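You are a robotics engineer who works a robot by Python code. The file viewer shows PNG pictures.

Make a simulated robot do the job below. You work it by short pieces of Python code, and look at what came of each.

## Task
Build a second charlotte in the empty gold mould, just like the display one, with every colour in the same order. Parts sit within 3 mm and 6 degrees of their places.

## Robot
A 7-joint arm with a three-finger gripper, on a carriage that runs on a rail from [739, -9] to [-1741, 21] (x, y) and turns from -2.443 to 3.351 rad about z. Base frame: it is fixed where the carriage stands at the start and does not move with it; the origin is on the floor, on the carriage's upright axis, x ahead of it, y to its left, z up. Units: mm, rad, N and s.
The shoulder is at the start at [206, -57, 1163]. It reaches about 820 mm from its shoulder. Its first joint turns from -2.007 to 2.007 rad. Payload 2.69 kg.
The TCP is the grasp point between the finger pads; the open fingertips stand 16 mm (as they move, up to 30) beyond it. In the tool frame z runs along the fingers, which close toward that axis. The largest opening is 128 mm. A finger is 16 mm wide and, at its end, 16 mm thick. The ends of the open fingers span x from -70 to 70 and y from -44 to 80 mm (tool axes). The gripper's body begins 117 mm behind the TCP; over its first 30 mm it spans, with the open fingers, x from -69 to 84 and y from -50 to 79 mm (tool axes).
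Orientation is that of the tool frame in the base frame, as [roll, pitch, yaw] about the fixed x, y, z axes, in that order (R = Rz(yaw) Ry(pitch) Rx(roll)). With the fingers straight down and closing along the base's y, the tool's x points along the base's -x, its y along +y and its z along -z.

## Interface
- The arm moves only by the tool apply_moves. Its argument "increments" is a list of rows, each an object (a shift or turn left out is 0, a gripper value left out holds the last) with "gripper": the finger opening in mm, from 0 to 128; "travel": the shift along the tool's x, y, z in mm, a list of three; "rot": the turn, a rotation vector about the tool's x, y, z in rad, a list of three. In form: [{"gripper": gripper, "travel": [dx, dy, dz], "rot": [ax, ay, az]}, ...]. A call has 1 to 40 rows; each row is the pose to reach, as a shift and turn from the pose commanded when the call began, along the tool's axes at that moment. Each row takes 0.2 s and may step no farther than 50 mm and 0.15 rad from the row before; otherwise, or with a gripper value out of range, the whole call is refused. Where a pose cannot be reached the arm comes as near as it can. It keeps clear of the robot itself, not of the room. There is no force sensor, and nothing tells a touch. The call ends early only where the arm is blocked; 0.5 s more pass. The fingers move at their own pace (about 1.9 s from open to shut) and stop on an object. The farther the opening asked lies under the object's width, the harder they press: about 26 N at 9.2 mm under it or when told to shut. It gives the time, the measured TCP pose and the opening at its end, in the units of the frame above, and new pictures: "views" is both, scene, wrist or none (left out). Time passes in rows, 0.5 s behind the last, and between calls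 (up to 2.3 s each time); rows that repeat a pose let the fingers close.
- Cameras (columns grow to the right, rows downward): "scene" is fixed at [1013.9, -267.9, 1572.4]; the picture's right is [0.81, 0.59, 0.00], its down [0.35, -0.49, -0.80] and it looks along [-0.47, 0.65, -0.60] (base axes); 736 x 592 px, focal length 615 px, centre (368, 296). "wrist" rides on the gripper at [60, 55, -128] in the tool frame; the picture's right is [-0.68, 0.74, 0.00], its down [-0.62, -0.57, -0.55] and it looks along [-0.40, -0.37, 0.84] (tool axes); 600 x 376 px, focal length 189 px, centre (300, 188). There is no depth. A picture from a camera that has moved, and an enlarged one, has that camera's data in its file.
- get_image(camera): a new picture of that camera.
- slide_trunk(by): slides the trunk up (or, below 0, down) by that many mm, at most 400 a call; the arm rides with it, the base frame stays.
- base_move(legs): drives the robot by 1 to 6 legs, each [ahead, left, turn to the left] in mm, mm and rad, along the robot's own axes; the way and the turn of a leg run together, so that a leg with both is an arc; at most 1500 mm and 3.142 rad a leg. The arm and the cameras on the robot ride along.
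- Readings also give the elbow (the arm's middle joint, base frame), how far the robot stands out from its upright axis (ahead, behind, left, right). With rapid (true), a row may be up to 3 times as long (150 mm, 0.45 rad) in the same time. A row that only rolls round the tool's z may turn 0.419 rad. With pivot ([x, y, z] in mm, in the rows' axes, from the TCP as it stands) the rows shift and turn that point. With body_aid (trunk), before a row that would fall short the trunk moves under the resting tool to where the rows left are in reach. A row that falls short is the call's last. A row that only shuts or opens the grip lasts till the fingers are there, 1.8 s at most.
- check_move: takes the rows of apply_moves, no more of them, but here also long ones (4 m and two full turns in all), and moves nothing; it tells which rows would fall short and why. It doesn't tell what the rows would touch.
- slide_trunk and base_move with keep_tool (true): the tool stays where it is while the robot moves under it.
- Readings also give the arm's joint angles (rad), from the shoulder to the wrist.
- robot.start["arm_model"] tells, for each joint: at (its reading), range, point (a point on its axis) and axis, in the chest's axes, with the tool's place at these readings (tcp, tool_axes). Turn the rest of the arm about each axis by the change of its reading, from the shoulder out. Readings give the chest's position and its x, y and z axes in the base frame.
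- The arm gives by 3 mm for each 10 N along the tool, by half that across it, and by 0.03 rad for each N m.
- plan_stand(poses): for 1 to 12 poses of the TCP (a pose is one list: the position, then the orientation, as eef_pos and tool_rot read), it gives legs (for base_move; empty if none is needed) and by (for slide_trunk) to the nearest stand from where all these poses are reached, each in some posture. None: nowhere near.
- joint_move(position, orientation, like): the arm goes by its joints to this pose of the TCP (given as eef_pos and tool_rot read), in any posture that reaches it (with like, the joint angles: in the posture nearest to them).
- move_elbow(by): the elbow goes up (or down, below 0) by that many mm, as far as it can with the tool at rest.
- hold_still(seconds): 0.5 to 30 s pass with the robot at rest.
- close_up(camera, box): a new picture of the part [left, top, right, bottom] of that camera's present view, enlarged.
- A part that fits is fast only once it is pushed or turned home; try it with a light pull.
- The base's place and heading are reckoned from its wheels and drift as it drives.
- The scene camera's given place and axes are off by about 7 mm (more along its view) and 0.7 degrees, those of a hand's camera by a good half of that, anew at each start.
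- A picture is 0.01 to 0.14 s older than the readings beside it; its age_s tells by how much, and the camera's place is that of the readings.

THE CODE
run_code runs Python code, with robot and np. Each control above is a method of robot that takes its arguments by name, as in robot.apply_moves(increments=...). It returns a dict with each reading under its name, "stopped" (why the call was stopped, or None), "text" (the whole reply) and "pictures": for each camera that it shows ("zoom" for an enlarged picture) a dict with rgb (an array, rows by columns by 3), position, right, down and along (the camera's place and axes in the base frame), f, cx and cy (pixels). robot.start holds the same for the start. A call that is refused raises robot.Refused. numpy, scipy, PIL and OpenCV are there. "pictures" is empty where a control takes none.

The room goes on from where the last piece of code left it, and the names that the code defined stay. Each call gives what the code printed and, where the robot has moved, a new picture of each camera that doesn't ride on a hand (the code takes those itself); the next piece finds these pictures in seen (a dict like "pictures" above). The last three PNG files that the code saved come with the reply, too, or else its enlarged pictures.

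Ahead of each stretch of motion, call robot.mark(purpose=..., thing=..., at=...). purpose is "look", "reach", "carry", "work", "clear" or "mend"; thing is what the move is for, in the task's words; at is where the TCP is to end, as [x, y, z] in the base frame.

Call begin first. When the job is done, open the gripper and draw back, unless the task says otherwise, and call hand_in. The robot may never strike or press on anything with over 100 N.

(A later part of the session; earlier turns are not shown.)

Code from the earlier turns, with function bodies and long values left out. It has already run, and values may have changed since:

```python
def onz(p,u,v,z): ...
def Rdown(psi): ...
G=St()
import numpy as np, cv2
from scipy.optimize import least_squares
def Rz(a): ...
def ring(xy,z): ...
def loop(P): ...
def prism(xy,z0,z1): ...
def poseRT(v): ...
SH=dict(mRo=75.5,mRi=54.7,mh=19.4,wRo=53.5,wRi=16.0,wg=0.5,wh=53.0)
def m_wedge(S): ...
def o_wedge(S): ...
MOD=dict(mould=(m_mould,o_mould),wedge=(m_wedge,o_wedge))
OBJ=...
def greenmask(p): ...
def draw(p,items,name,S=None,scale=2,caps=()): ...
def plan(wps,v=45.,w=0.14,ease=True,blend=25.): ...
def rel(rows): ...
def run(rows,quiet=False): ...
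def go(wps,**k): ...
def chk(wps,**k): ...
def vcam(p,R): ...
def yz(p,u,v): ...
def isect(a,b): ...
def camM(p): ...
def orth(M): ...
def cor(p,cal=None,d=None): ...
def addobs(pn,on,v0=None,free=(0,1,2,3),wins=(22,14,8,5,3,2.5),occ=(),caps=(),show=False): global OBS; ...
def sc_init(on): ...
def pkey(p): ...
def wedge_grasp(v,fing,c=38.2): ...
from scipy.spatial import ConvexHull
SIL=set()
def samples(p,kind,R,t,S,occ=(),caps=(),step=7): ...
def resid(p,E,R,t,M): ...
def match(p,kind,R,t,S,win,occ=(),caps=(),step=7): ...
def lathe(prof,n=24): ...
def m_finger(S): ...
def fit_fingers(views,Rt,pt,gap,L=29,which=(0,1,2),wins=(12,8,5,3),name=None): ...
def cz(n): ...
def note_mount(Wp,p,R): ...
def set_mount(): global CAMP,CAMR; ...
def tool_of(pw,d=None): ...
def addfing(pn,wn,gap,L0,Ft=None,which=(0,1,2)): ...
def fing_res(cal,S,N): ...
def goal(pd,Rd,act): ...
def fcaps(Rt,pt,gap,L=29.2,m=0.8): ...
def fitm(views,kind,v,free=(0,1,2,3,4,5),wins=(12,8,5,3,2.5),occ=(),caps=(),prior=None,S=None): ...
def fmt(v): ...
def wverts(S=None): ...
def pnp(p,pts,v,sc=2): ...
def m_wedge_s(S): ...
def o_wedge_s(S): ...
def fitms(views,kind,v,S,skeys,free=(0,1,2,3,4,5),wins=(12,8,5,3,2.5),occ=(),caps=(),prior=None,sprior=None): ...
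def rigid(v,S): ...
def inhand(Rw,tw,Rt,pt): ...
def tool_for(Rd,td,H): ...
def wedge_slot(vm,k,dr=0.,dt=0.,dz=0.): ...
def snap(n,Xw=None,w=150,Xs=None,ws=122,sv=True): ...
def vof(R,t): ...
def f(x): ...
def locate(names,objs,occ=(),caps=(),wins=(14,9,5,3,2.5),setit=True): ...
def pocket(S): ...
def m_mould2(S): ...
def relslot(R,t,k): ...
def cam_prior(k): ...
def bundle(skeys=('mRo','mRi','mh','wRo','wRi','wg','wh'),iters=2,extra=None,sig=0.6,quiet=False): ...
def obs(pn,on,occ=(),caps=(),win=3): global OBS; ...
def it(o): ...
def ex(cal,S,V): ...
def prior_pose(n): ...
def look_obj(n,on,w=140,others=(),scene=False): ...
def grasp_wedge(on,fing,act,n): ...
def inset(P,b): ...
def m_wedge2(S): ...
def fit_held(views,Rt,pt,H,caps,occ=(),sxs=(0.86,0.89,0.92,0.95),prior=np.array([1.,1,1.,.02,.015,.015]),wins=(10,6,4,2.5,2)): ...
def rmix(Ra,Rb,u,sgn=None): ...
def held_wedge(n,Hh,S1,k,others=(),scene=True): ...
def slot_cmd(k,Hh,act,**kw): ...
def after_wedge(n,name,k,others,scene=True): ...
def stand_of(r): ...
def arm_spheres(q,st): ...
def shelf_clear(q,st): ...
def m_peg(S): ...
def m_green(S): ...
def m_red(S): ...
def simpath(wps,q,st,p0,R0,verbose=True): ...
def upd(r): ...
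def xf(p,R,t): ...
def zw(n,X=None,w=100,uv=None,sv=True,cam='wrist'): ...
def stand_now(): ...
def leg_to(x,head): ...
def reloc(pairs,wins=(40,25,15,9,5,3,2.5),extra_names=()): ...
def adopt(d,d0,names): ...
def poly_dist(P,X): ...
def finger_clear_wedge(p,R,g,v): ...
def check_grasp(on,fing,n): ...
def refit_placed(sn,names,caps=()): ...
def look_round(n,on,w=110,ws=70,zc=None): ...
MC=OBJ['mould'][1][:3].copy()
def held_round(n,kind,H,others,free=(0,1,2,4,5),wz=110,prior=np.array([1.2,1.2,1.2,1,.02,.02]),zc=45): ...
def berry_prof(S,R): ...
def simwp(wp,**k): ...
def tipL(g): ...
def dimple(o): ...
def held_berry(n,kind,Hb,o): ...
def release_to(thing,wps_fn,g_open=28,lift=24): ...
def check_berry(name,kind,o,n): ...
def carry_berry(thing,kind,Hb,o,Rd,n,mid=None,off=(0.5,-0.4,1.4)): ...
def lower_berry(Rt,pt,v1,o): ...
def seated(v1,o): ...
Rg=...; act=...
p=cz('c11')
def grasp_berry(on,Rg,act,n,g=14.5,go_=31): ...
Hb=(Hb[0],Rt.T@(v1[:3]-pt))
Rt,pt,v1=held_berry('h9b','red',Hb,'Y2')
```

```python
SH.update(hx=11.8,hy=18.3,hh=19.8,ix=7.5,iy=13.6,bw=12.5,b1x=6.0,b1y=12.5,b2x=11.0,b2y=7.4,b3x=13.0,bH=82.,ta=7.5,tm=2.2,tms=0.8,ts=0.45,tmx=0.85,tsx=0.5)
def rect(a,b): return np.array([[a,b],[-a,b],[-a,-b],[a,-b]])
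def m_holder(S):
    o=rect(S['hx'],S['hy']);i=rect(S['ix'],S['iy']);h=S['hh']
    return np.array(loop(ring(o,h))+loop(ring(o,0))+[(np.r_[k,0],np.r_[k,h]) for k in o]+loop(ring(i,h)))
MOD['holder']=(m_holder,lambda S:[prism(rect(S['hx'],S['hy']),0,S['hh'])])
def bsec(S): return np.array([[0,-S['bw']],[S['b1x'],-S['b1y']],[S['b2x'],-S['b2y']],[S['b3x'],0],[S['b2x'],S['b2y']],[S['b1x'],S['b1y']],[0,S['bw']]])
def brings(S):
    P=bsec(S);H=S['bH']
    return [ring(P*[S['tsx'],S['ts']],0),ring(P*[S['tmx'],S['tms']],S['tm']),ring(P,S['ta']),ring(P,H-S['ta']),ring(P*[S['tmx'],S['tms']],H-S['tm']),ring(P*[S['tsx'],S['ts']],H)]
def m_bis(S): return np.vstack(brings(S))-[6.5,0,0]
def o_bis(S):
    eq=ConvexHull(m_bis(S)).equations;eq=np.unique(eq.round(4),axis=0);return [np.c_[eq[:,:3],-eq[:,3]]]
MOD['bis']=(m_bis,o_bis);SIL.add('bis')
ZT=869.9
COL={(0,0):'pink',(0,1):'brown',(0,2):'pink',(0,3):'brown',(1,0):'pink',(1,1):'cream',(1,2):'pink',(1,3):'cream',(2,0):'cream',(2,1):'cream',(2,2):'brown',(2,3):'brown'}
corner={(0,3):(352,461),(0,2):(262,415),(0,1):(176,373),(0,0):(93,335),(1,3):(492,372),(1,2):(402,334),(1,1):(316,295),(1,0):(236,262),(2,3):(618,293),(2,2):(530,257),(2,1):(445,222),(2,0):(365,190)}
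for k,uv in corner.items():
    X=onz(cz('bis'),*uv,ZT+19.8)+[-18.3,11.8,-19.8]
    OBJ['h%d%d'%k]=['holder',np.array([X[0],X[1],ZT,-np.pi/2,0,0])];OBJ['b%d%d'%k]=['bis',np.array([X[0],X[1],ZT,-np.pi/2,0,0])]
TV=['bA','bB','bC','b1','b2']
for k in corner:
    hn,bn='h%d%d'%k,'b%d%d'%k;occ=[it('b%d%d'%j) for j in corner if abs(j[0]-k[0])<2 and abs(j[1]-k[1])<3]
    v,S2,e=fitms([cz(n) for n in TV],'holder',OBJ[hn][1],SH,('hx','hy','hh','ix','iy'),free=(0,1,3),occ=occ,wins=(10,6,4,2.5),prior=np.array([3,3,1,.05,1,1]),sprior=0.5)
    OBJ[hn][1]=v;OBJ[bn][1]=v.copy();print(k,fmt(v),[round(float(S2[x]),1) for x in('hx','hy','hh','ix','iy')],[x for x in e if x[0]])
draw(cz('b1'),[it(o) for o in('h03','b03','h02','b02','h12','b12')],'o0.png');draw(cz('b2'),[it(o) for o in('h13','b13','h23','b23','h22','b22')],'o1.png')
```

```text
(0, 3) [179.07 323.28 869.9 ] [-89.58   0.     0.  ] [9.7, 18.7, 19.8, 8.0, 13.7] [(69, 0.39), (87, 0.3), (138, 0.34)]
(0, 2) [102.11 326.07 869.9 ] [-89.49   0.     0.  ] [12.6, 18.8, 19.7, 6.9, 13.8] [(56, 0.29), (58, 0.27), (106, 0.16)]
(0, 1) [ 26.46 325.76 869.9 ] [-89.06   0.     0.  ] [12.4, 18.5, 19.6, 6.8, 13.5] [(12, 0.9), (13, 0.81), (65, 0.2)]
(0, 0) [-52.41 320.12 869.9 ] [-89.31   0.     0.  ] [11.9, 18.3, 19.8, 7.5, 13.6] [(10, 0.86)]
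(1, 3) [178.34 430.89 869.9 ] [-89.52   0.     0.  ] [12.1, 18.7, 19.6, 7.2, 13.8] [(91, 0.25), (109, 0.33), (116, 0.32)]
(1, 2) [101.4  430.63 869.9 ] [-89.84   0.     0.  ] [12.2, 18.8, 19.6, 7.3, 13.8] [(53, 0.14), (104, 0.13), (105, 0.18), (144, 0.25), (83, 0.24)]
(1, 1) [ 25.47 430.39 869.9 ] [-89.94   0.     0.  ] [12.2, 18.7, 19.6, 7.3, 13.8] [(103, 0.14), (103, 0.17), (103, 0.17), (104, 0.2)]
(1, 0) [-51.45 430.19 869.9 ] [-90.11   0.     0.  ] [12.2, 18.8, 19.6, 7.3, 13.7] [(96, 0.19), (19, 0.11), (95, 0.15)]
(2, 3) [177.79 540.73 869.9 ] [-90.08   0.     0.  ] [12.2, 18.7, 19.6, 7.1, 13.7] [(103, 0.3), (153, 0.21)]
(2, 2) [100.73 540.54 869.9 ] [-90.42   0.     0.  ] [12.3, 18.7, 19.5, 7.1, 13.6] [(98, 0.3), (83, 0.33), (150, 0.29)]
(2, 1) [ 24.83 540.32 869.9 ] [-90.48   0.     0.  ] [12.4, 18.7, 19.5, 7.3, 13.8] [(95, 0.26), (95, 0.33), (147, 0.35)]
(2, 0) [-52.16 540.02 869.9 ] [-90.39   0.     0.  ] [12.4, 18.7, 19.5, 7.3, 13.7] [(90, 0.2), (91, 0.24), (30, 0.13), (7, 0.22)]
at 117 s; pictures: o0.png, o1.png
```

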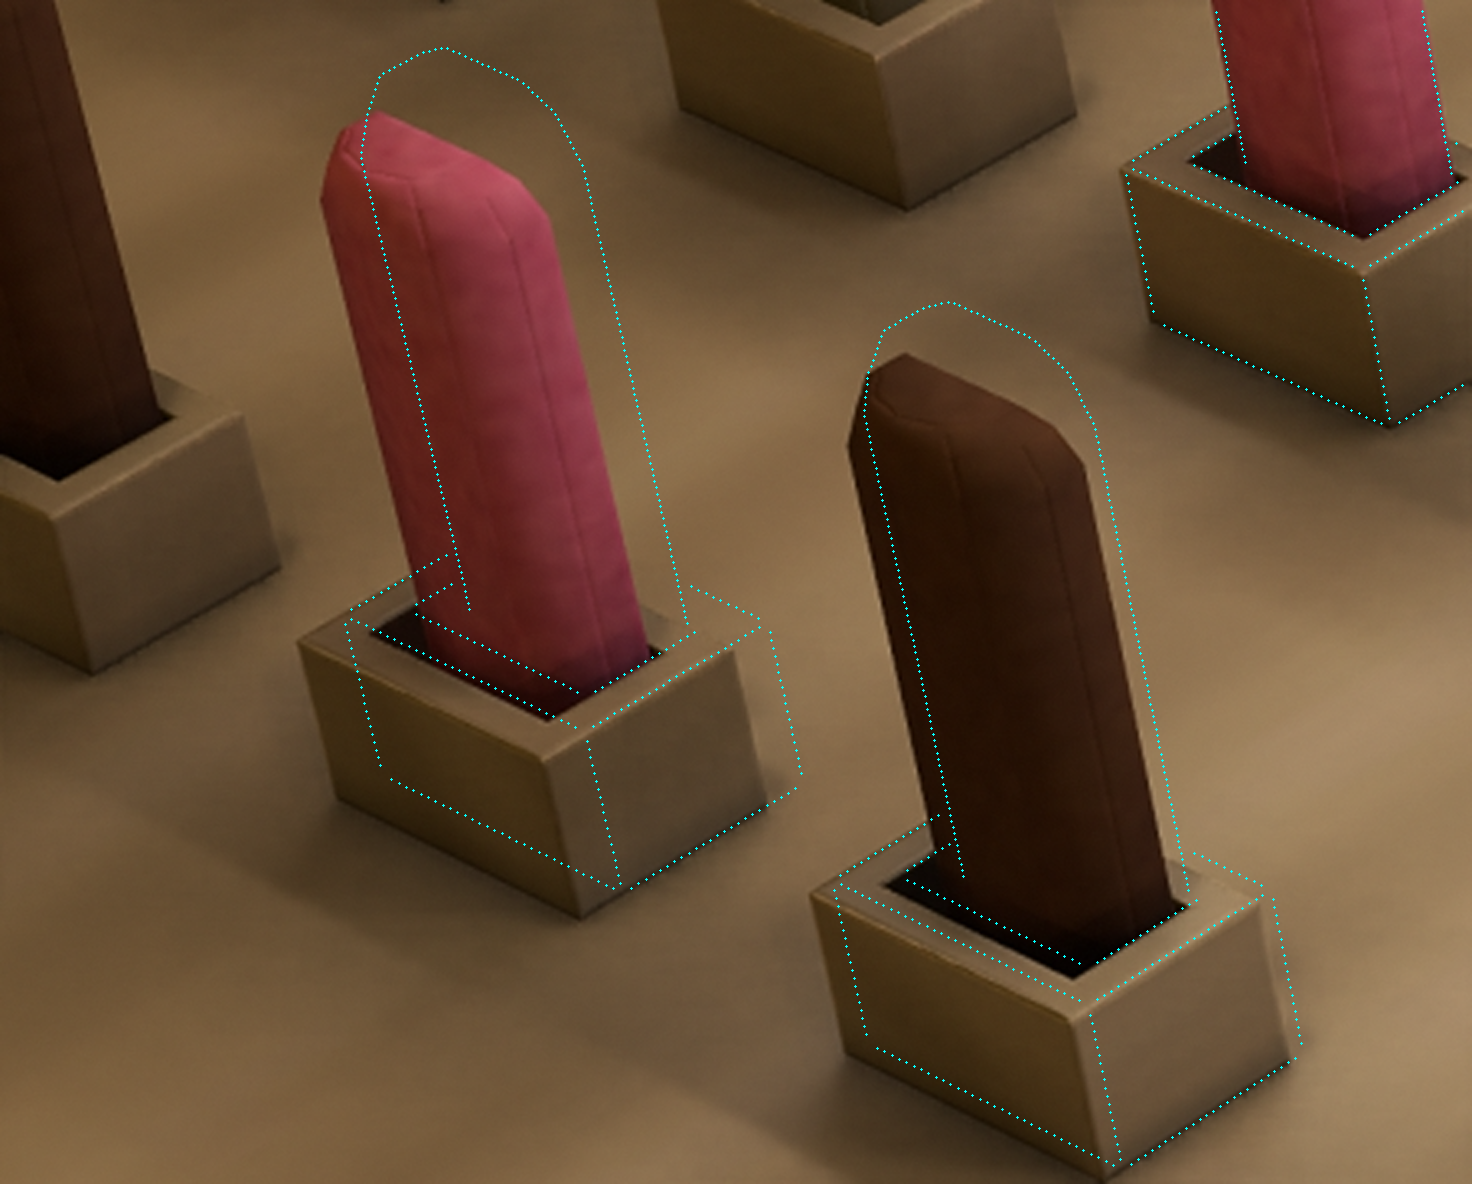

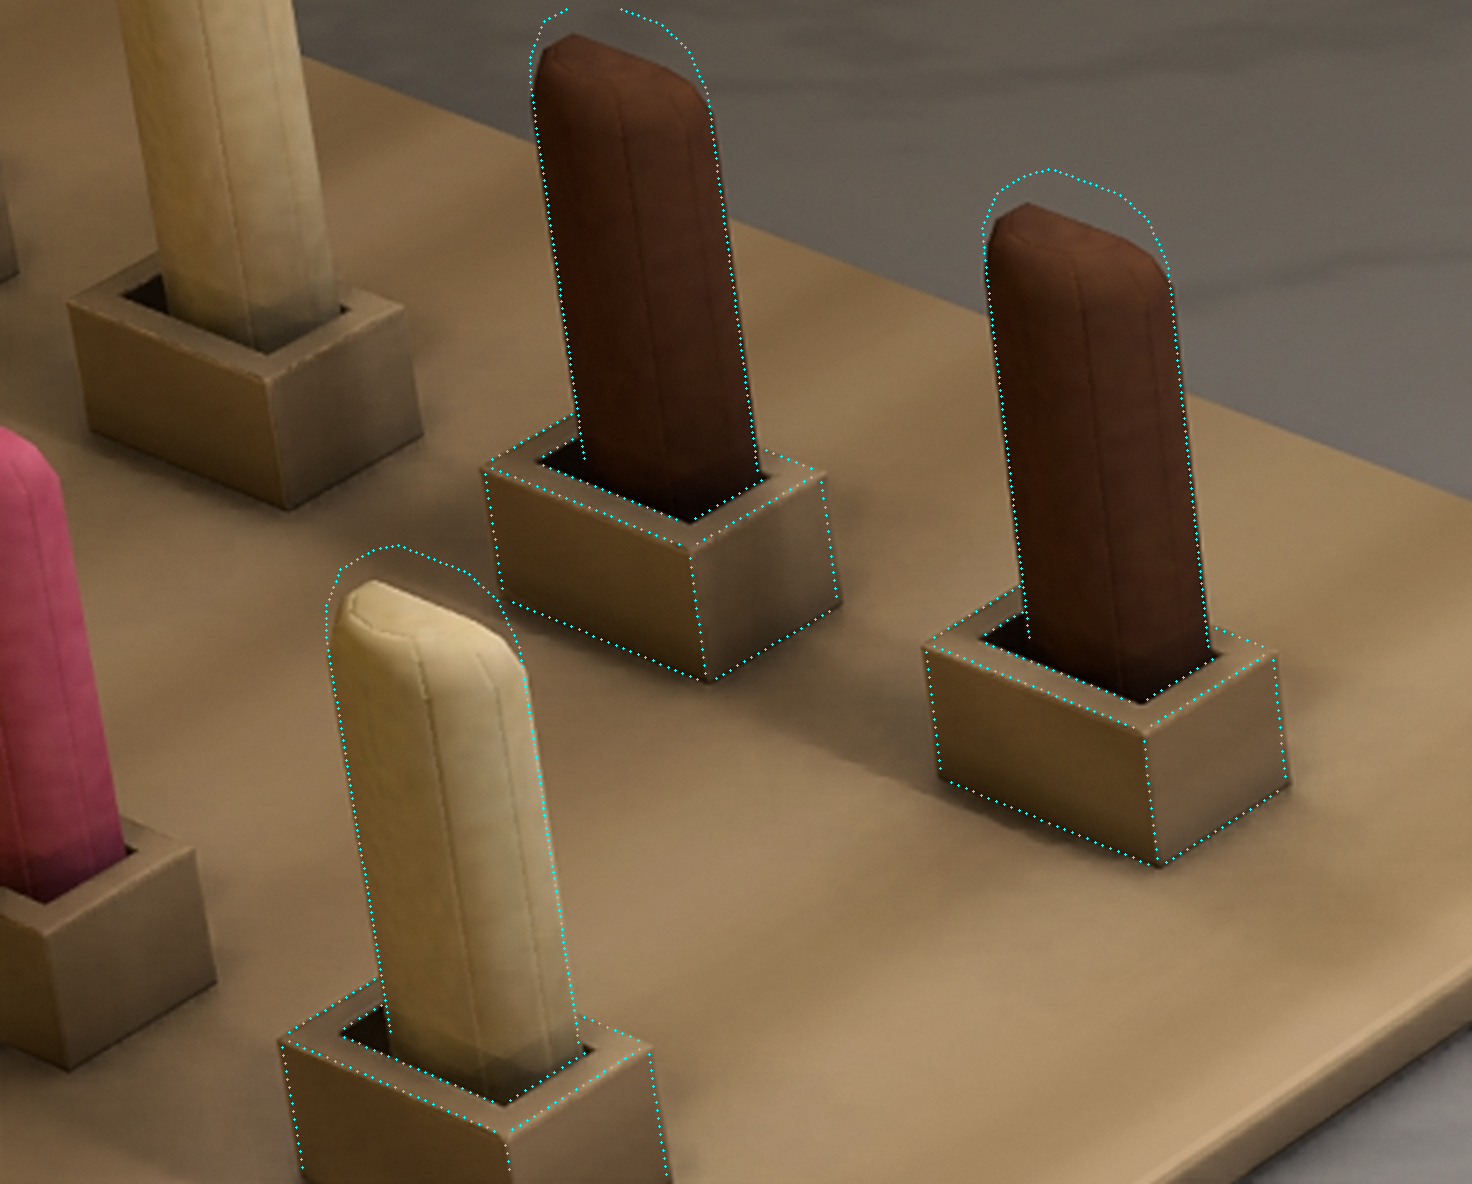

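```python
SH.update(hx=12.25,hy=18.75,hh=19.55,ix=7.25,iy=13.75,bH=78.)
for k in corner:
    v=np.array([178.3-76.6*(3-k[1])+(1-k[0])*0.55,320.6+109.9*k[0]-0.2*(3-k[1]),ZT,-np.pi/2,0,0]);OBJ['h%d%d'%k][1]=v;OBJ['b%d%d'%k][1]=v.copy()
for k in corner:
    hn,bn='h%d%d'%k,'b%d%d'%k;occ=[it('b%d%d'%j) for j in corner if abs(j[0]-k[0])<2 and abs(j[1]-k[1])<3]
    v,e=fitm([cz(n) for n in TV+['bis']],'holder',OBJ[hn][1],free=(0,1),occ=occ,wins=(4,2.5),prior=np.array([1,1,1,.05,1,1]));OBJ[hn][1]=v;OBJ[bn][1]=v.copy()
print(np.array([OBJ['h%d%d'%k][1][:2] for k in sorted(corner)]).reshape(3,8))
# display
def pocket_pose(vm,j,r,dt=0,dz=0):
    R,t=poseRT(vm);R=R@Rz(j*np.pi/6);return R,t+R@np.array([r+6.5,dt,dz])
X=onz(cz('d1'),376,197,MC[2]+72.5);vd=np.array([X[0],X[1],MC[2],np.radians(10),0,0]);SH['br']=56.
docc=lambda vd:[('bis',*pocket_pose(vd,j,SH['br'])) for j in range(12)]+[('wedge',*wedge_slot(vd,k,dz=1.8)) for k in range(4)]
vd,e=fitm([cz('disp')],'mould',vd,free=(0,1,3),occ=docc(vd),wins=(12,8,5,3));print(fmt(vd),e)
BK=('bw','b1x','b1y','b2x','b2y','b3x','bH','ta','tm','tms','ts','tmx','tsx','br');S=dict(SH);sp=np.array([1,1,1,1,1,1,3,3,2,.2,.2,.2,.2,1.]);x0=np.array([S[k] for k in BK])
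for w in (16,10,6,4,3):
    Ms=[]
    for k in corner:
        for n in TV:
            occ=[it('h%d%d'%k)]+[it('b%d%d'%j) for j in corner if j!=k]
            M=match(cz(n),'bis',*it('b%d%d'%k)[1:],S,w,occ,step=5)
            if len(M[0])>5: Ms.append((cz(n),k,M))
    for j in range(12):
        for n in ('d1','disp'):
            occ=[('mould',*poseRT(vd))]+[('bis',*pocket_pose(vd,i,S['br'])) for i in range(12) if i!=j]+[('wedge',*wedge_slot(vd,k,dz=1.8)) for k in range(4)]
            M=match(cz(n),'bis',*pocket_pose(vd,j,S['br']),S,w,occ,step=5)
            if len(M[0])>5: Ms.append((cz(n),j,M))
    def f(x):
        T=dict(S,**dict(zip(BK,x)));E=m_bis(T);r=np.concatenate([resid(p,E,*(it('b%d%d'%k)[1:] if isinstance(k,tuple) else pocket_pose(vd,k,T['br'])),M) for p,k,M in Ms])/max(.7,w/5)
        return np.r_[np.sign(r)*np.sqrt(np.log1p(r*r))*0.5,(x-x0)/sp]
    s=least_squares(f,[S[k] for k in BK],x_scale=sp);S.update(zip(BK,s.x))
print({k:round(float(S[k]),2) for k in BK})
draw(cz('d1'),[('mould',*poseRT(vd))]+[('bis',*pocket_pose(vd,i,S['br'])) for i in range(12)]+[('wedge',*wedge_slot(vd,k,dz=1.8)) for k in range(4)]+[('peg',np.eye(3),vd[:3]+[0,0,.4])],'o0.png',S=S)
draw(cz('b1'),[it(o) for o in('h03','b03','h02','b02','h12','b12')],'o1.png',S=S)
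```

```text
[[-50.66 320.26  26.23 320.67 102.1  320.9  178.94 321.16]
 [-51.45 430.18  25.44 430.44 101.4  430.7  178.37 430.96]
 [-52.14 539.92  24.83 540.23 100.72 540.52 177.7  540.84]]
[485.4  681.65 870.53] [10.12  0.    0.  ] [(208, 0.1)]
{'bw': 12.91, 'b1x': 5.43, 'b1y': 12.87, 'b2x': 11.16, 'b2y': 7.78, 'b3x': 12.91, 'bH': 77.99, 'ta': 6.22, 'tm': 1.44, 'tms': 0.8, 'ts': 0.4, 'tmx': 0.93, 'tsx': 0.5, 'br': 55.84}
at 117 s; pictures: o0.png, o1.png
```

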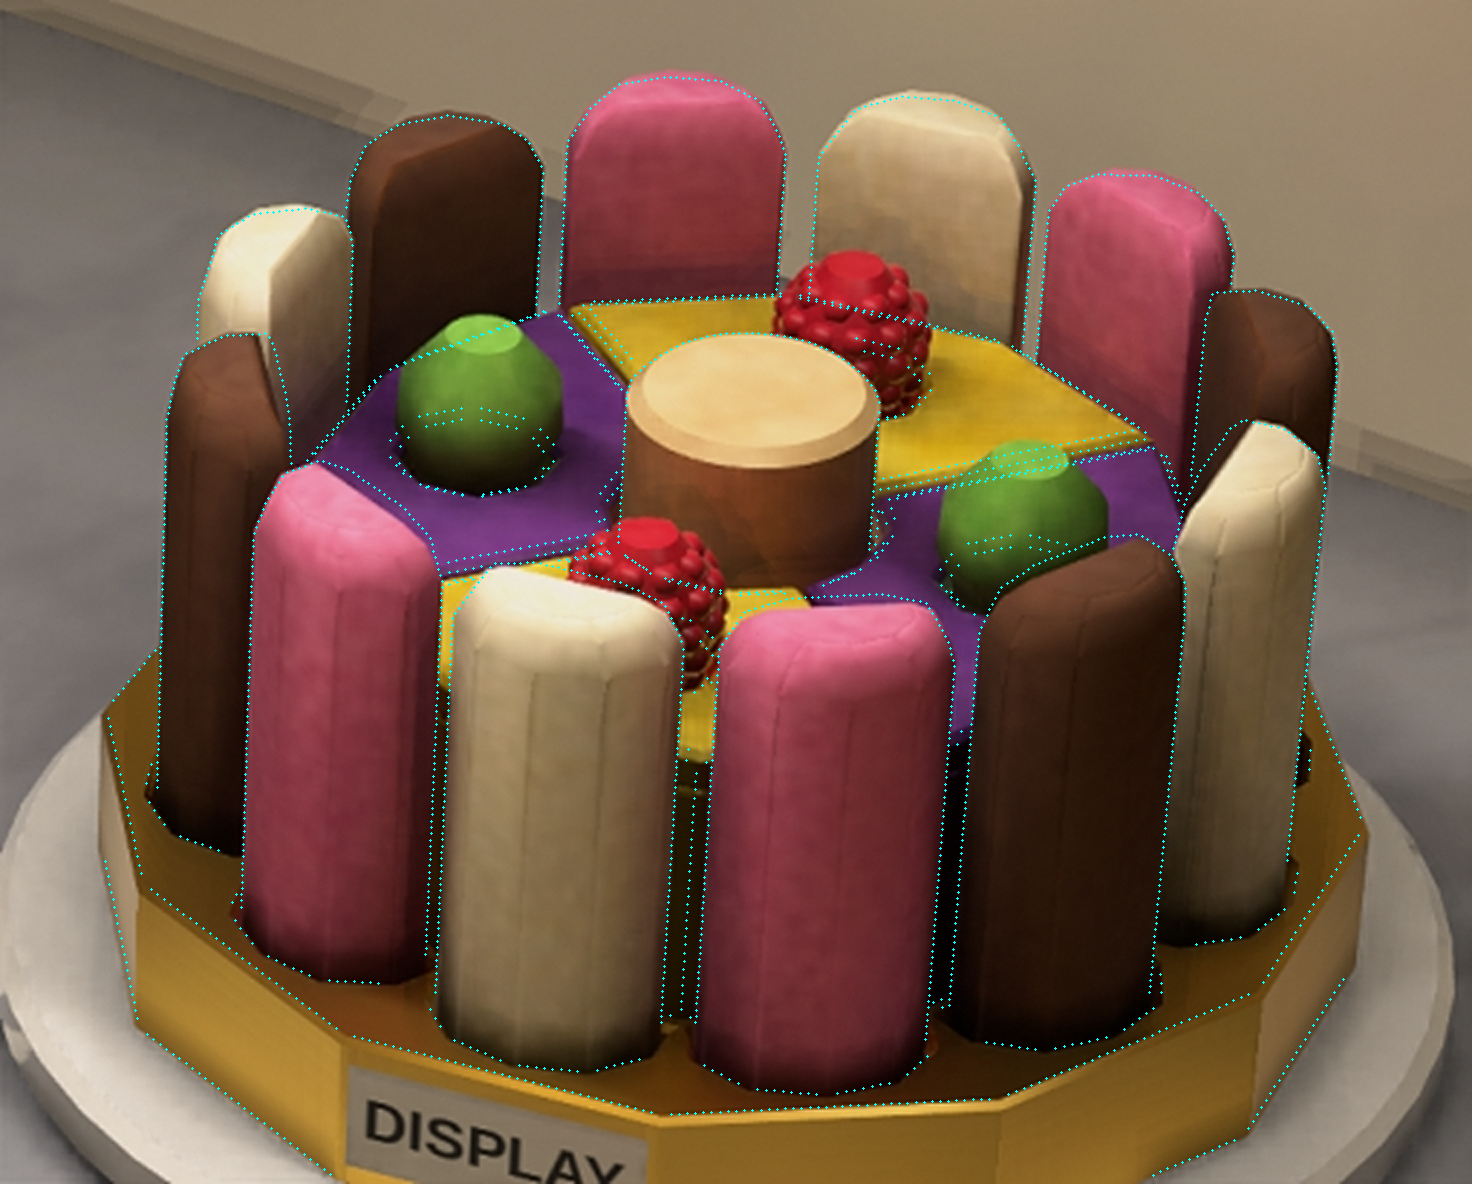

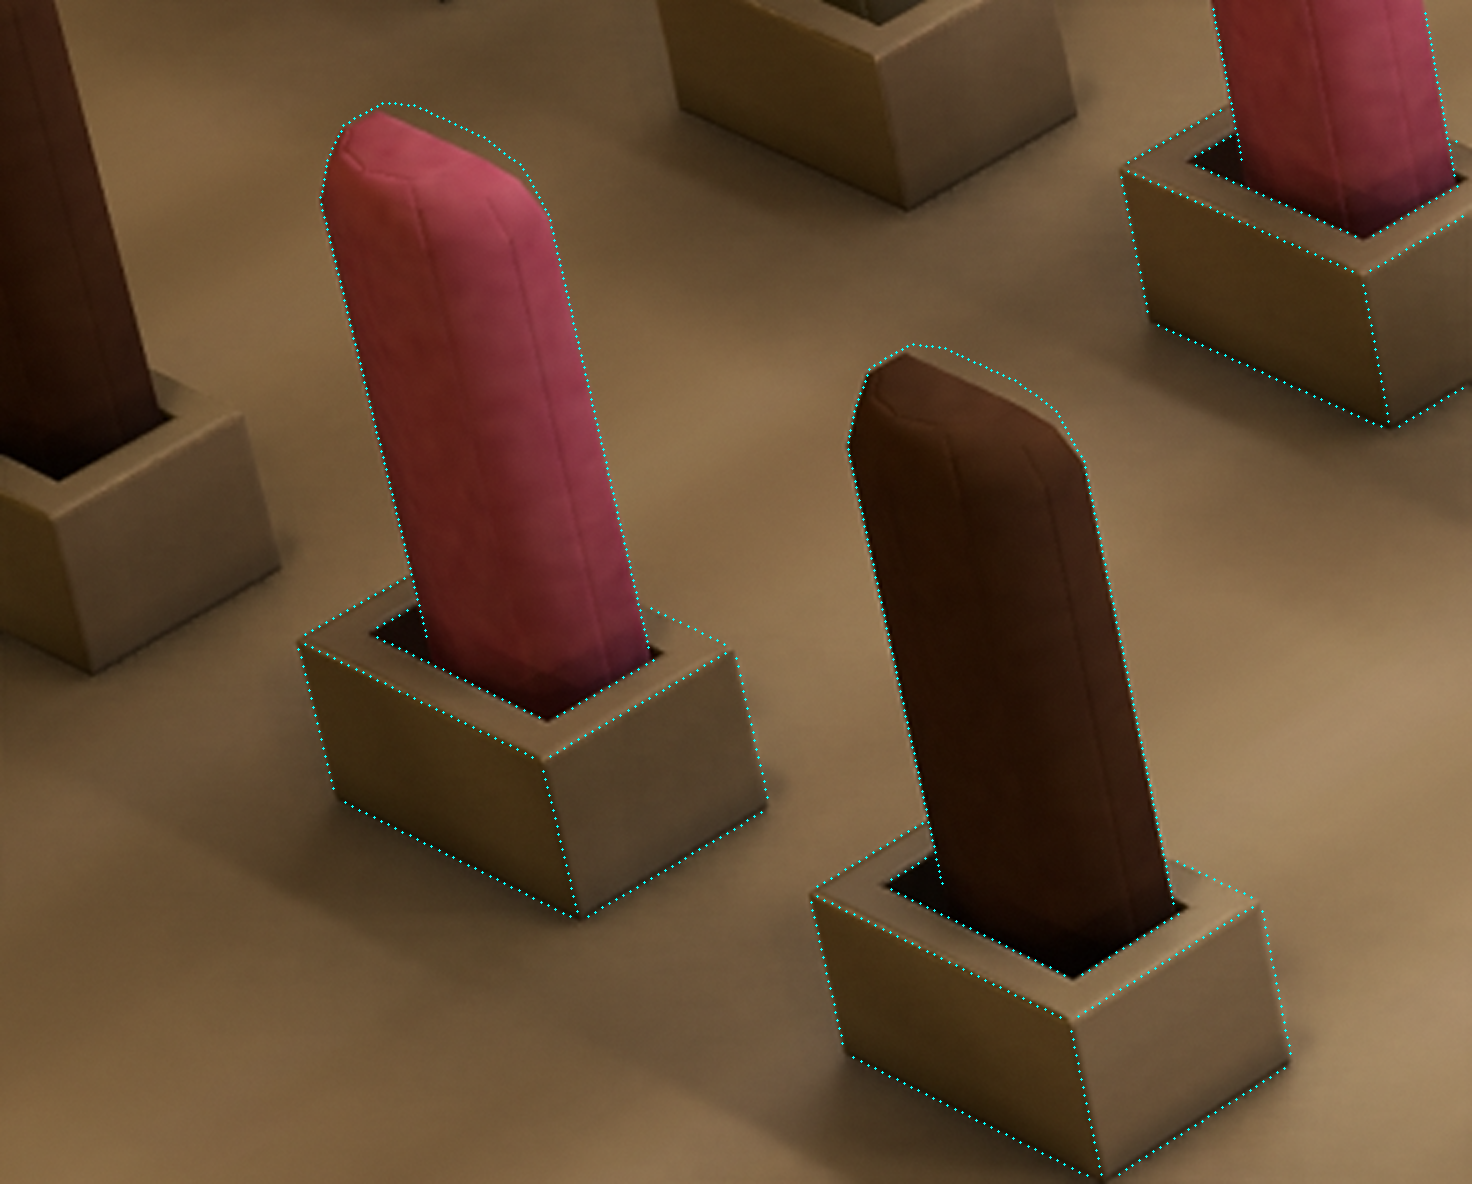

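```python
SH.update({k:float(S[k]) for k in BK});SH.update(ts=0.72,tsx=0.72,tcx=6.0,ta=6.0,bH=78.,ba=6.0,bs=0.72)
def brings(S):
    P=bsec(S);H=S['bH'];c=np.array([S['tcx'],0])
    return [ring((P-c)*S['bs']+c,0),ring(P,S['ba']),ring(P,H-S['ta']),ring((P-c)*[S['tsx'],S['ts']]+c,H)]
BK=('bw','b1x','b1y','b2x','b2y','b3x','bH','ta','ts','tsx','tcx','br');S=dict(SH);sp=np.array([1,1,1,1,1,1,3,3,.2,.2,2,1.]);x0=np.array([S[k] for k in BK])
for w in (8,5,3,2.5):
    Ms=[]
    for k in corner:
        for n in TV:
            occ=[it('h%d%d'%k)]+[it('b%d%d'%j) for j in corner if j!=k]
            M=match(cz(n),'bis',*it('b%d%d'%k)[1:],S,w,occ,step=4)
            if len(M[0])>5: Ms.append((cz(n),k,M))
    for j in range(12):
        for n in ('d1','disp'):
            occ=[('mould',*poseRT(vd))]+[('bis',*pocket_pose(vd,i,S['br'])) for i in range(12) if i!=j]+[('wedge',*wedge_slot(vd,k,dz=1.8)) for k in range(4)]
            M=match(cz(n),'bis',*pocket_pose(vd,j,S['br'],dz=0.4),S,w,occ,step=4)
            if len(M[0])>5: Ms.append((cz(n),j,M))
    def f(x):
        T=dict(S,**dict(zip(BK,x)));E=m_bis(T);r=np.concatenate([resid(p,E,*(it('b%d%d'%k)[1:] if isinstance(k,tuple) else pocket_pose(vd,k,T['br'],dz=0.4)),M) for p,k,M in Ms])/max(.7,w/5)
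        return np.r_[np.sign(r)*np.sqrt(np.log1p(r*r))*0.5,(x-x0)/sp]
    s=least_squares(f,[S[k] for k in BK],x_scale=sp);S.update(zip(BK,s.x))
print({k:round(float(S[k]),2) for k in BK});SH.update({k:float(S[k]) for k in BK})
draw(cz('d1'),[('mould',*poseRT(vd))]+[('bis',*pocket_pose(vd,i,S['br'],dz=.4)) for i in range(12)]+[('peg',np.eye(3),vd[:3]+[0,0,.4])],'o0.png',S=S)
draw(cz('b1'),[it(o) for o in('h03','b03','h02','b02','h12','b12')],'o1.png',S=S,scale=1)
# grasp geometry: concentric fingers on the section
P=bsec(SH)
def grasp_geom(angs):
    def f(x):
        X=np.array([[x[0]+x[1]*np.cos(a),x[1]*np.sin(a)] for a in angs]);return poly_dist(P,X)-8
    s=least_squares(f,[6,17]);c,R=s.x;X=np.array([[c+R*np.cos(a),R*np.sin(a)] for a in angs]);return c,R,2*(R-8),X
print('normal',grasp_geom(np.radians([180,60,-60])));print('reversed',grasp_geom(np.radians([0,120,-120])))
```

```text
{'bw': 12.91, 'b1x': 5.03, 'b1y': 12.97, 'b2x': 11.18, 'b2y': 7.76, 'b3x': 12.94, 'bH': 77.17, 'ta': 4.96, 'ts': 0.71, 'tsx': 0.75, 'tcx': 6.74, 'br': 55.81}
normal (np.float64(8.142408853635388), np.float64(16.142408853635388), np.float64(16.284817707270776), array([[ -8.  ,   0.  ],
       [ 16.21,  13.98],
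       [ 16.21, -13.98]]))
reversed (np.float64(2.141374083725269), np.float64(18.794304832835948), np.float64(21.588609665671896), array([[ 20.94,   0.  ],
       [ -7.26,  16.28],
       [ -7.26, -16.28]]))
at 117 s; pictures: o0.png, o1.png
```

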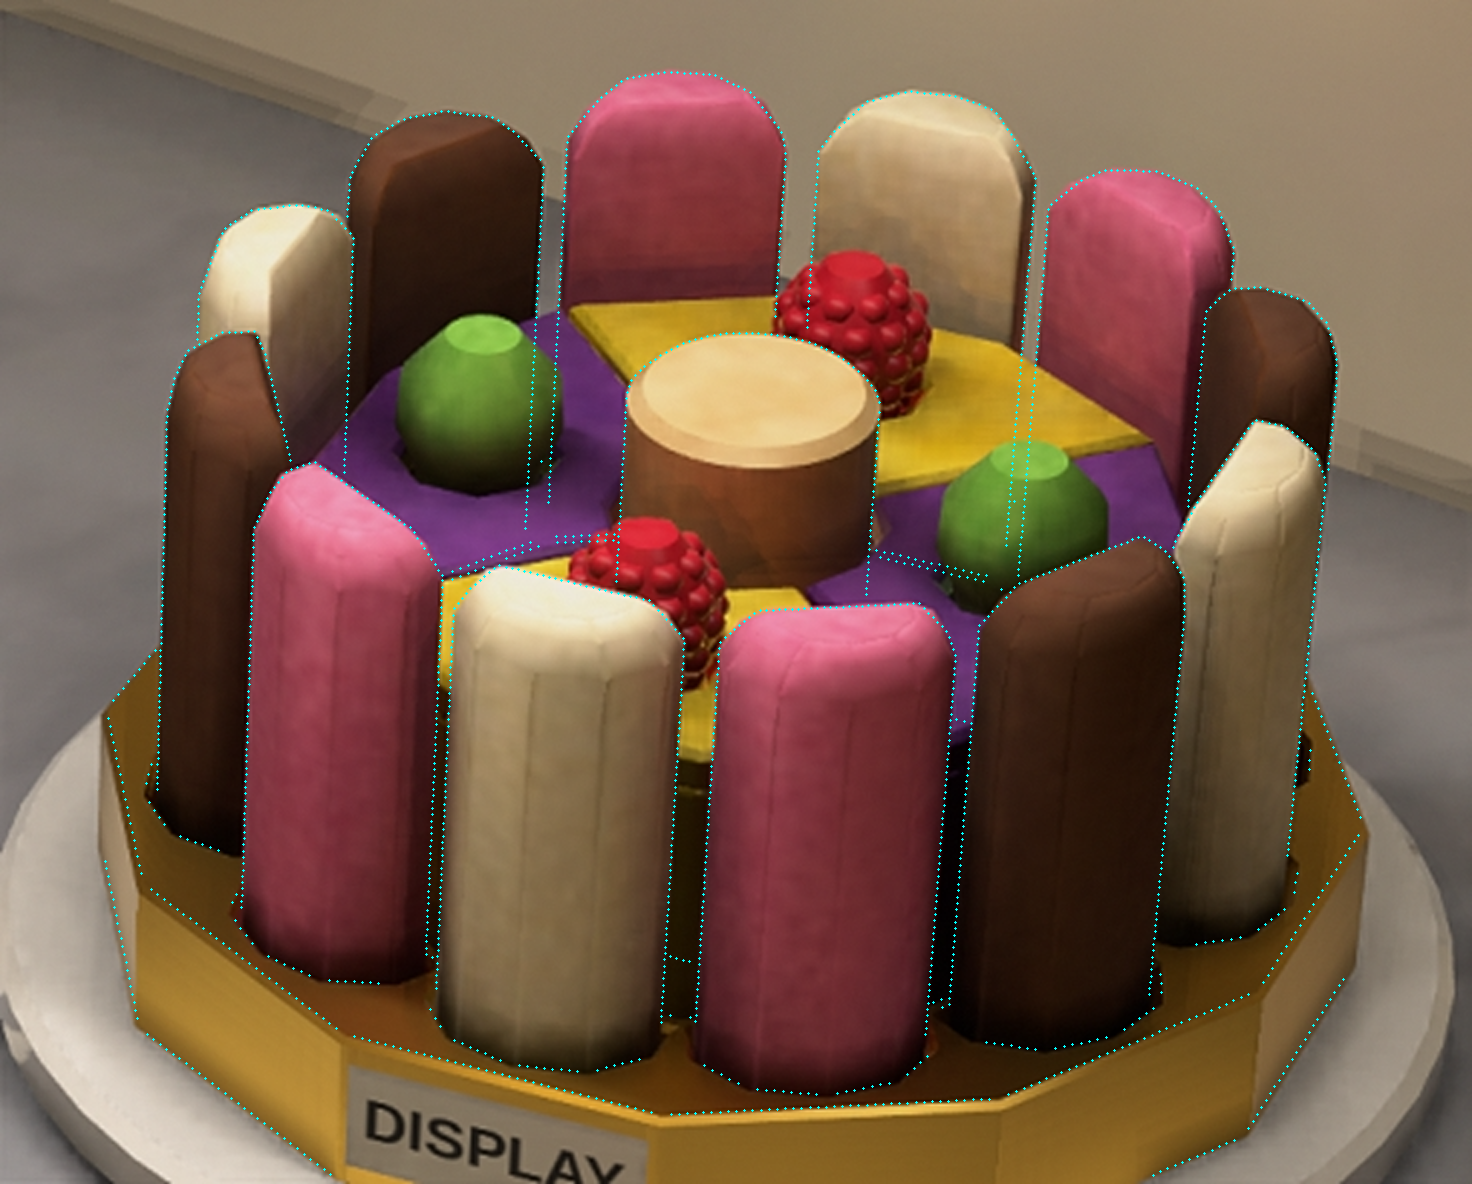

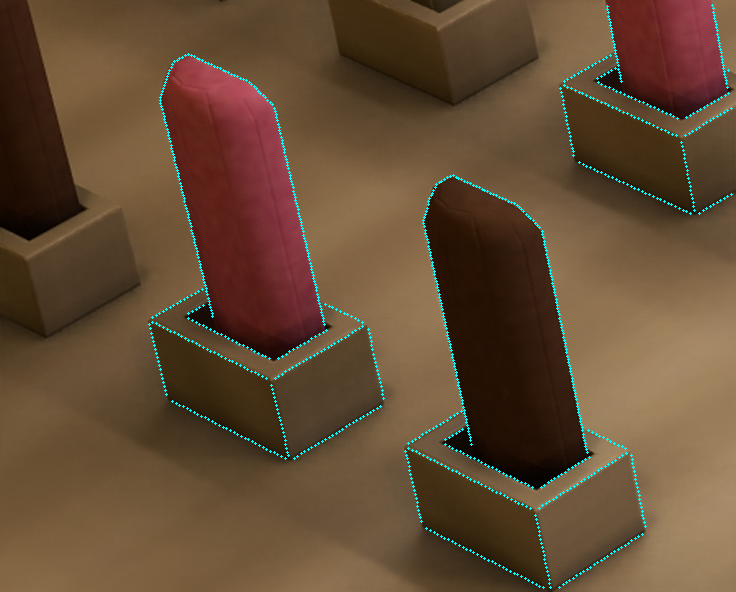

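```python
import inspect, types
fs=[k for k,v in globals().items() if isinstance(v,types.FunctionType)]
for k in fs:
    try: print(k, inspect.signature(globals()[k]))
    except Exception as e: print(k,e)
print({k:v for k,v in vars(G).items() if not k.startswith('__')} if not isinstance(G,dict) else G)
print(SH)
print({k:(v[0],np.round(v[1],2).tolist()) for k,v in OBJ.items()})
from PIL import Image
r=robot.get_image(camera='scene'); Image.fromarray(r['pictures']['scene']['rgb']).save('sc.png')
r=robot.get_image(camera='wrist'); Image.fromarray(r['pictures']['wrist']['rgb']).save('wr.png')
print(r['text'])
```

```text
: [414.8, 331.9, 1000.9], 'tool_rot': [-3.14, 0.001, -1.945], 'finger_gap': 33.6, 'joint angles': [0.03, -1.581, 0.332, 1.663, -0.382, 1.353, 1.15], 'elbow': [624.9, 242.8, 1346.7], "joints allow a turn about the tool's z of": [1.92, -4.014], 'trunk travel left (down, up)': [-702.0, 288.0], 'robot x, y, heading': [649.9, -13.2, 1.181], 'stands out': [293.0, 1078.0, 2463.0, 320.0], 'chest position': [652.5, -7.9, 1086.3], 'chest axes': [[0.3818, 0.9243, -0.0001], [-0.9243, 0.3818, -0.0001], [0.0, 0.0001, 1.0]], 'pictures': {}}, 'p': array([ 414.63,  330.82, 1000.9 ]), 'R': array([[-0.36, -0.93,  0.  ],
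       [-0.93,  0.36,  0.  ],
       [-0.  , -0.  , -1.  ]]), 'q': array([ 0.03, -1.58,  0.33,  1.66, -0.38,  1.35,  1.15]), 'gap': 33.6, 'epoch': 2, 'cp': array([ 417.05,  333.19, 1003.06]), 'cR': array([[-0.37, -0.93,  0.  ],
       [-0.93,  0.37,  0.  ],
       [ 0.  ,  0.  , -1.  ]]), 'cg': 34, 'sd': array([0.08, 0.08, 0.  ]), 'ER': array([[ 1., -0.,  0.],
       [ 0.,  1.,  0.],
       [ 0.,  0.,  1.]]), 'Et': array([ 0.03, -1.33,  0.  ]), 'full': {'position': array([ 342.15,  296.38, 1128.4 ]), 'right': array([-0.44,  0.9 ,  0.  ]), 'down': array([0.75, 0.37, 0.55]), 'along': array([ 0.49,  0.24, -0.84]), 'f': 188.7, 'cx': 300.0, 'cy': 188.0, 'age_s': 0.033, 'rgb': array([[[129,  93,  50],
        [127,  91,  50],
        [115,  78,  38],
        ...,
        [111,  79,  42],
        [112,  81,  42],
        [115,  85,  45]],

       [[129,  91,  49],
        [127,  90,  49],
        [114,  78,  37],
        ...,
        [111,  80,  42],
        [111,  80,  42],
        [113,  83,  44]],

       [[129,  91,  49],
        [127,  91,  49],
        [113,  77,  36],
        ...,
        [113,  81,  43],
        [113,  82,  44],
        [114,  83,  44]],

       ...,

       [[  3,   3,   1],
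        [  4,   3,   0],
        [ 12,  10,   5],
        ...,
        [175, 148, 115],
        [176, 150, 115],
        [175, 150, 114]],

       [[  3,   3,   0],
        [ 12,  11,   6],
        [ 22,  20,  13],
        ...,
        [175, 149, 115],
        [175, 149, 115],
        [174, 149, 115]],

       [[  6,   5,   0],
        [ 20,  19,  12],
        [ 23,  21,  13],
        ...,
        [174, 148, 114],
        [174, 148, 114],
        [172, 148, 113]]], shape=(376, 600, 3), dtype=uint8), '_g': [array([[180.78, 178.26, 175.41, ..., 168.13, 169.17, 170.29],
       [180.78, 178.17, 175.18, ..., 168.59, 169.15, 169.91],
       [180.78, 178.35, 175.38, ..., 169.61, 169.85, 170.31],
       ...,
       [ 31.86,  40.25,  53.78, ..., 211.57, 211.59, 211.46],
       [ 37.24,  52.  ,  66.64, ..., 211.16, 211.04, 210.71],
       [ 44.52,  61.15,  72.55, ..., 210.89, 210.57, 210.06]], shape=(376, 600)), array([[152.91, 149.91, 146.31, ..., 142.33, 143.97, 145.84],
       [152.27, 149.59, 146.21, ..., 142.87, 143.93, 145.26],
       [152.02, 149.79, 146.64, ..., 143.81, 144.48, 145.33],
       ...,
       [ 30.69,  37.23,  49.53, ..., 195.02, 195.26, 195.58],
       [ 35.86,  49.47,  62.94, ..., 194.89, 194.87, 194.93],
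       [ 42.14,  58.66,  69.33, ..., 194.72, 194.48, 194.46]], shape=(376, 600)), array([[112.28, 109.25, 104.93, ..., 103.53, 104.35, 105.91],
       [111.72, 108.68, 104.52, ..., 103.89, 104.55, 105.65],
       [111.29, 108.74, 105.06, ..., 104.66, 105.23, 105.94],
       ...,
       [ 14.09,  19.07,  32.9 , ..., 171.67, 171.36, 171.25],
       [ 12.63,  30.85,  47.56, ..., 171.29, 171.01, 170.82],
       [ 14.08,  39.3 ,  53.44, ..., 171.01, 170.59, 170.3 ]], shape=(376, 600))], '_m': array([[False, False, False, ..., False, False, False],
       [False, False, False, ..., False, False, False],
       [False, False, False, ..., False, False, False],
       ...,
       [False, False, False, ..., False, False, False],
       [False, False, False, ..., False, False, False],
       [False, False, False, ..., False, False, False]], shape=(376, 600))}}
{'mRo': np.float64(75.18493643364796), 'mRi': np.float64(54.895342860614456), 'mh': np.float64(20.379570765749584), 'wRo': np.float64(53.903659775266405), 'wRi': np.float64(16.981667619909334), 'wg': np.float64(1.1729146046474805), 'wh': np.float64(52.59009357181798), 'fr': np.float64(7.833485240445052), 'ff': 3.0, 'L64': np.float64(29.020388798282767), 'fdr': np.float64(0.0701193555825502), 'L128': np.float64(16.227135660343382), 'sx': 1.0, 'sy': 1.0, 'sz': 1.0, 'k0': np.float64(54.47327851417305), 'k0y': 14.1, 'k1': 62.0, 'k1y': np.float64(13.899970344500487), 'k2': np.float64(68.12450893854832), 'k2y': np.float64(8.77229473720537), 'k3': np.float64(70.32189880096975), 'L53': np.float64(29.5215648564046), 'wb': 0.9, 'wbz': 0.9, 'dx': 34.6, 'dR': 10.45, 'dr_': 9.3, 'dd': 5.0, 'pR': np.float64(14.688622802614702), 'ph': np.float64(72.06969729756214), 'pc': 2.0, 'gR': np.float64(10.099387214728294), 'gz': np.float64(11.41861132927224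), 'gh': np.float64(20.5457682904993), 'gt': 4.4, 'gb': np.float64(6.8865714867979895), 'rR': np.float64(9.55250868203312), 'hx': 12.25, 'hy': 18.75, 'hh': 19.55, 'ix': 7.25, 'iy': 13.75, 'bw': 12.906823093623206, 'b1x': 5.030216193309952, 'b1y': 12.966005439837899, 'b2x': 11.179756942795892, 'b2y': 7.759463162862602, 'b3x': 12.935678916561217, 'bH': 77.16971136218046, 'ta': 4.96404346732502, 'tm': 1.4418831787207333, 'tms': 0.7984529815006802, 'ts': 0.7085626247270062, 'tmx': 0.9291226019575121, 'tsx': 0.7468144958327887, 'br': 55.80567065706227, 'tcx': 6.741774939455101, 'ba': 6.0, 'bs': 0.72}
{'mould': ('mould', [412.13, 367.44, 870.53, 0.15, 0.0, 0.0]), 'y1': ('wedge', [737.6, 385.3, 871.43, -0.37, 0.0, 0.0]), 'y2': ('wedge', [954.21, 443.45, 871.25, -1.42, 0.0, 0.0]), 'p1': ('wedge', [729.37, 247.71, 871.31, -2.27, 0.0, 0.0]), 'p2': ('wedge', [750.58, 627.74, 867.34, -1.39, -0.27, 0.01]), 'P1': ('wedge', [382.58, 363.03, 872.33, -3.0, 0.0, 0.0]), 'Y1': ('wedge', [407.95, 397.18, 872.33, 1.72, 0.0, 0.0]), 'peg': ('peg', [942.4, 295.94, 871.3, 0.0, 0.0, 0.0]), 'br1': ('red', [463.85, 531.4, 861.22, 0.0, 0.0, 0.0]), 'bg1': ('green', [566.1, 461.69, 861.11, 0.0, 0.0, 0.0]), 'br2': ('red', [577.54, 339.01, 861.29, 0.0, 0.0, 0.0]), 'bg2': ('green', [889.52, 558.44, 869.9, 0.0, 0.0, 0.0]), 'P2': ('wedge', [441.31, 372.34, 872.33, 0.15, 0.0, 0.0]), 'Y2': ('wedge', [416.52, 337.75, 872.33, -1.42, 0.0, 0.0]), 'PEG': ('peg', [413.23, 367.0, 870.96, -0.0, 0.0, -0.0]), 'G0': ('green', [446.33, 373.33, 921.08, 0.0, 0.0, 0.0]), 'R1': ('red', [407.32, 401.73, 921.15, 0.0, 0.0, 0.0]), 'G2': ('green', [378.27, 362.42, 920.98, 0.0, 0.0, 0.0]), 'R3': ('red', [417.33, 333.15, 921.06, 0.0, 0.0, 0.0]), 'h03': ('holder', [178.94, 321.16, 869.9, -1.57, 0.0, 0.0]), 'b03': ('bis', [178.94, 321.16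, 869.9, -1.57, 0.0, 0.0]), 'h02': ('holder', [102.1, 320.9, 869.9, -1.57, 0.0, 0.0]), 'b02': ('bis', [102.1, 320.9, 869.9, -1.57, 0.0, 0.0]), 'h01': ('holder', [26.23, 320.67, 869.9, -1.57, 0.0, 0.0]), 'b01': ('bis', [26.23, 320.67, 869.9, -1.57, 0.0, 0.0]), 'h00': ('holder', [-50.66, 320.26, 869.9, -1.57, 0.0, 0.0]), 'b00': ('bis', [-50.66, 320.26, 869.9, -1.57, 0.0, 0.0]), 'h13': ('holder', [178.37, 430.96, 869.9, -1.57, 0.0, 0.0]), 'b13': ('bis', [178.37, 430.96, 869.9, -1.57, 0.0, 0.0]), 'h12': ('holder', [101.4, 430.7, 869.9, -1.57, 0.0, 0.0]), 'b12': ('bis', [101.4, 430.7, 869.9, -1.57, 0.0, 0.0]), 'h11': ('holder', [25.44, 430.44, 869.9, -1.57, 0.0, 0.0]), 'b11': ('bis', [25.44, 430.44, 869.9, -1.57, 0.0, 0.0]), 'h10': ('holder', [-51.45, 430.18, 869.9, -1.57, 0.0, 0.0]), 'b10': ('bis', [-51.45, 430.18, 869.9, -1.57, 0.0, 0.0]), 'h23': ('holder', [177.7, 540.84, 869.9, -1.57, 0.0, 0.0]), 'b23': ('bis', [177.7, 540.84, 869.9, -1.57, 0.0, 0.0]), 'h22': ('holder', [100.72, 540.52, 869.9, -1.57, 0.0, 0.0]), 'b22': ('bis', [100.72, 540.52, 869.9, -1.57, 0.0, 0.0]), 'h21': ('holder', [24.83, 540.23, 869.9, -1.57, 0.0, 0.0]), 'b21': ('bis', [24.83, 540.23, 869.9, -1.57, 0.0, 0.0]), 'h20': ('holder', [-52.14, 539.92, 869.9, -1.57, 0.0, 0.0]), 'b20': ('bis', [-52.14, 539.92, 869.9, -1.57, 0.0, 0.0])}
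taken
at 117 s; pictures: sc.png, wr.png
```

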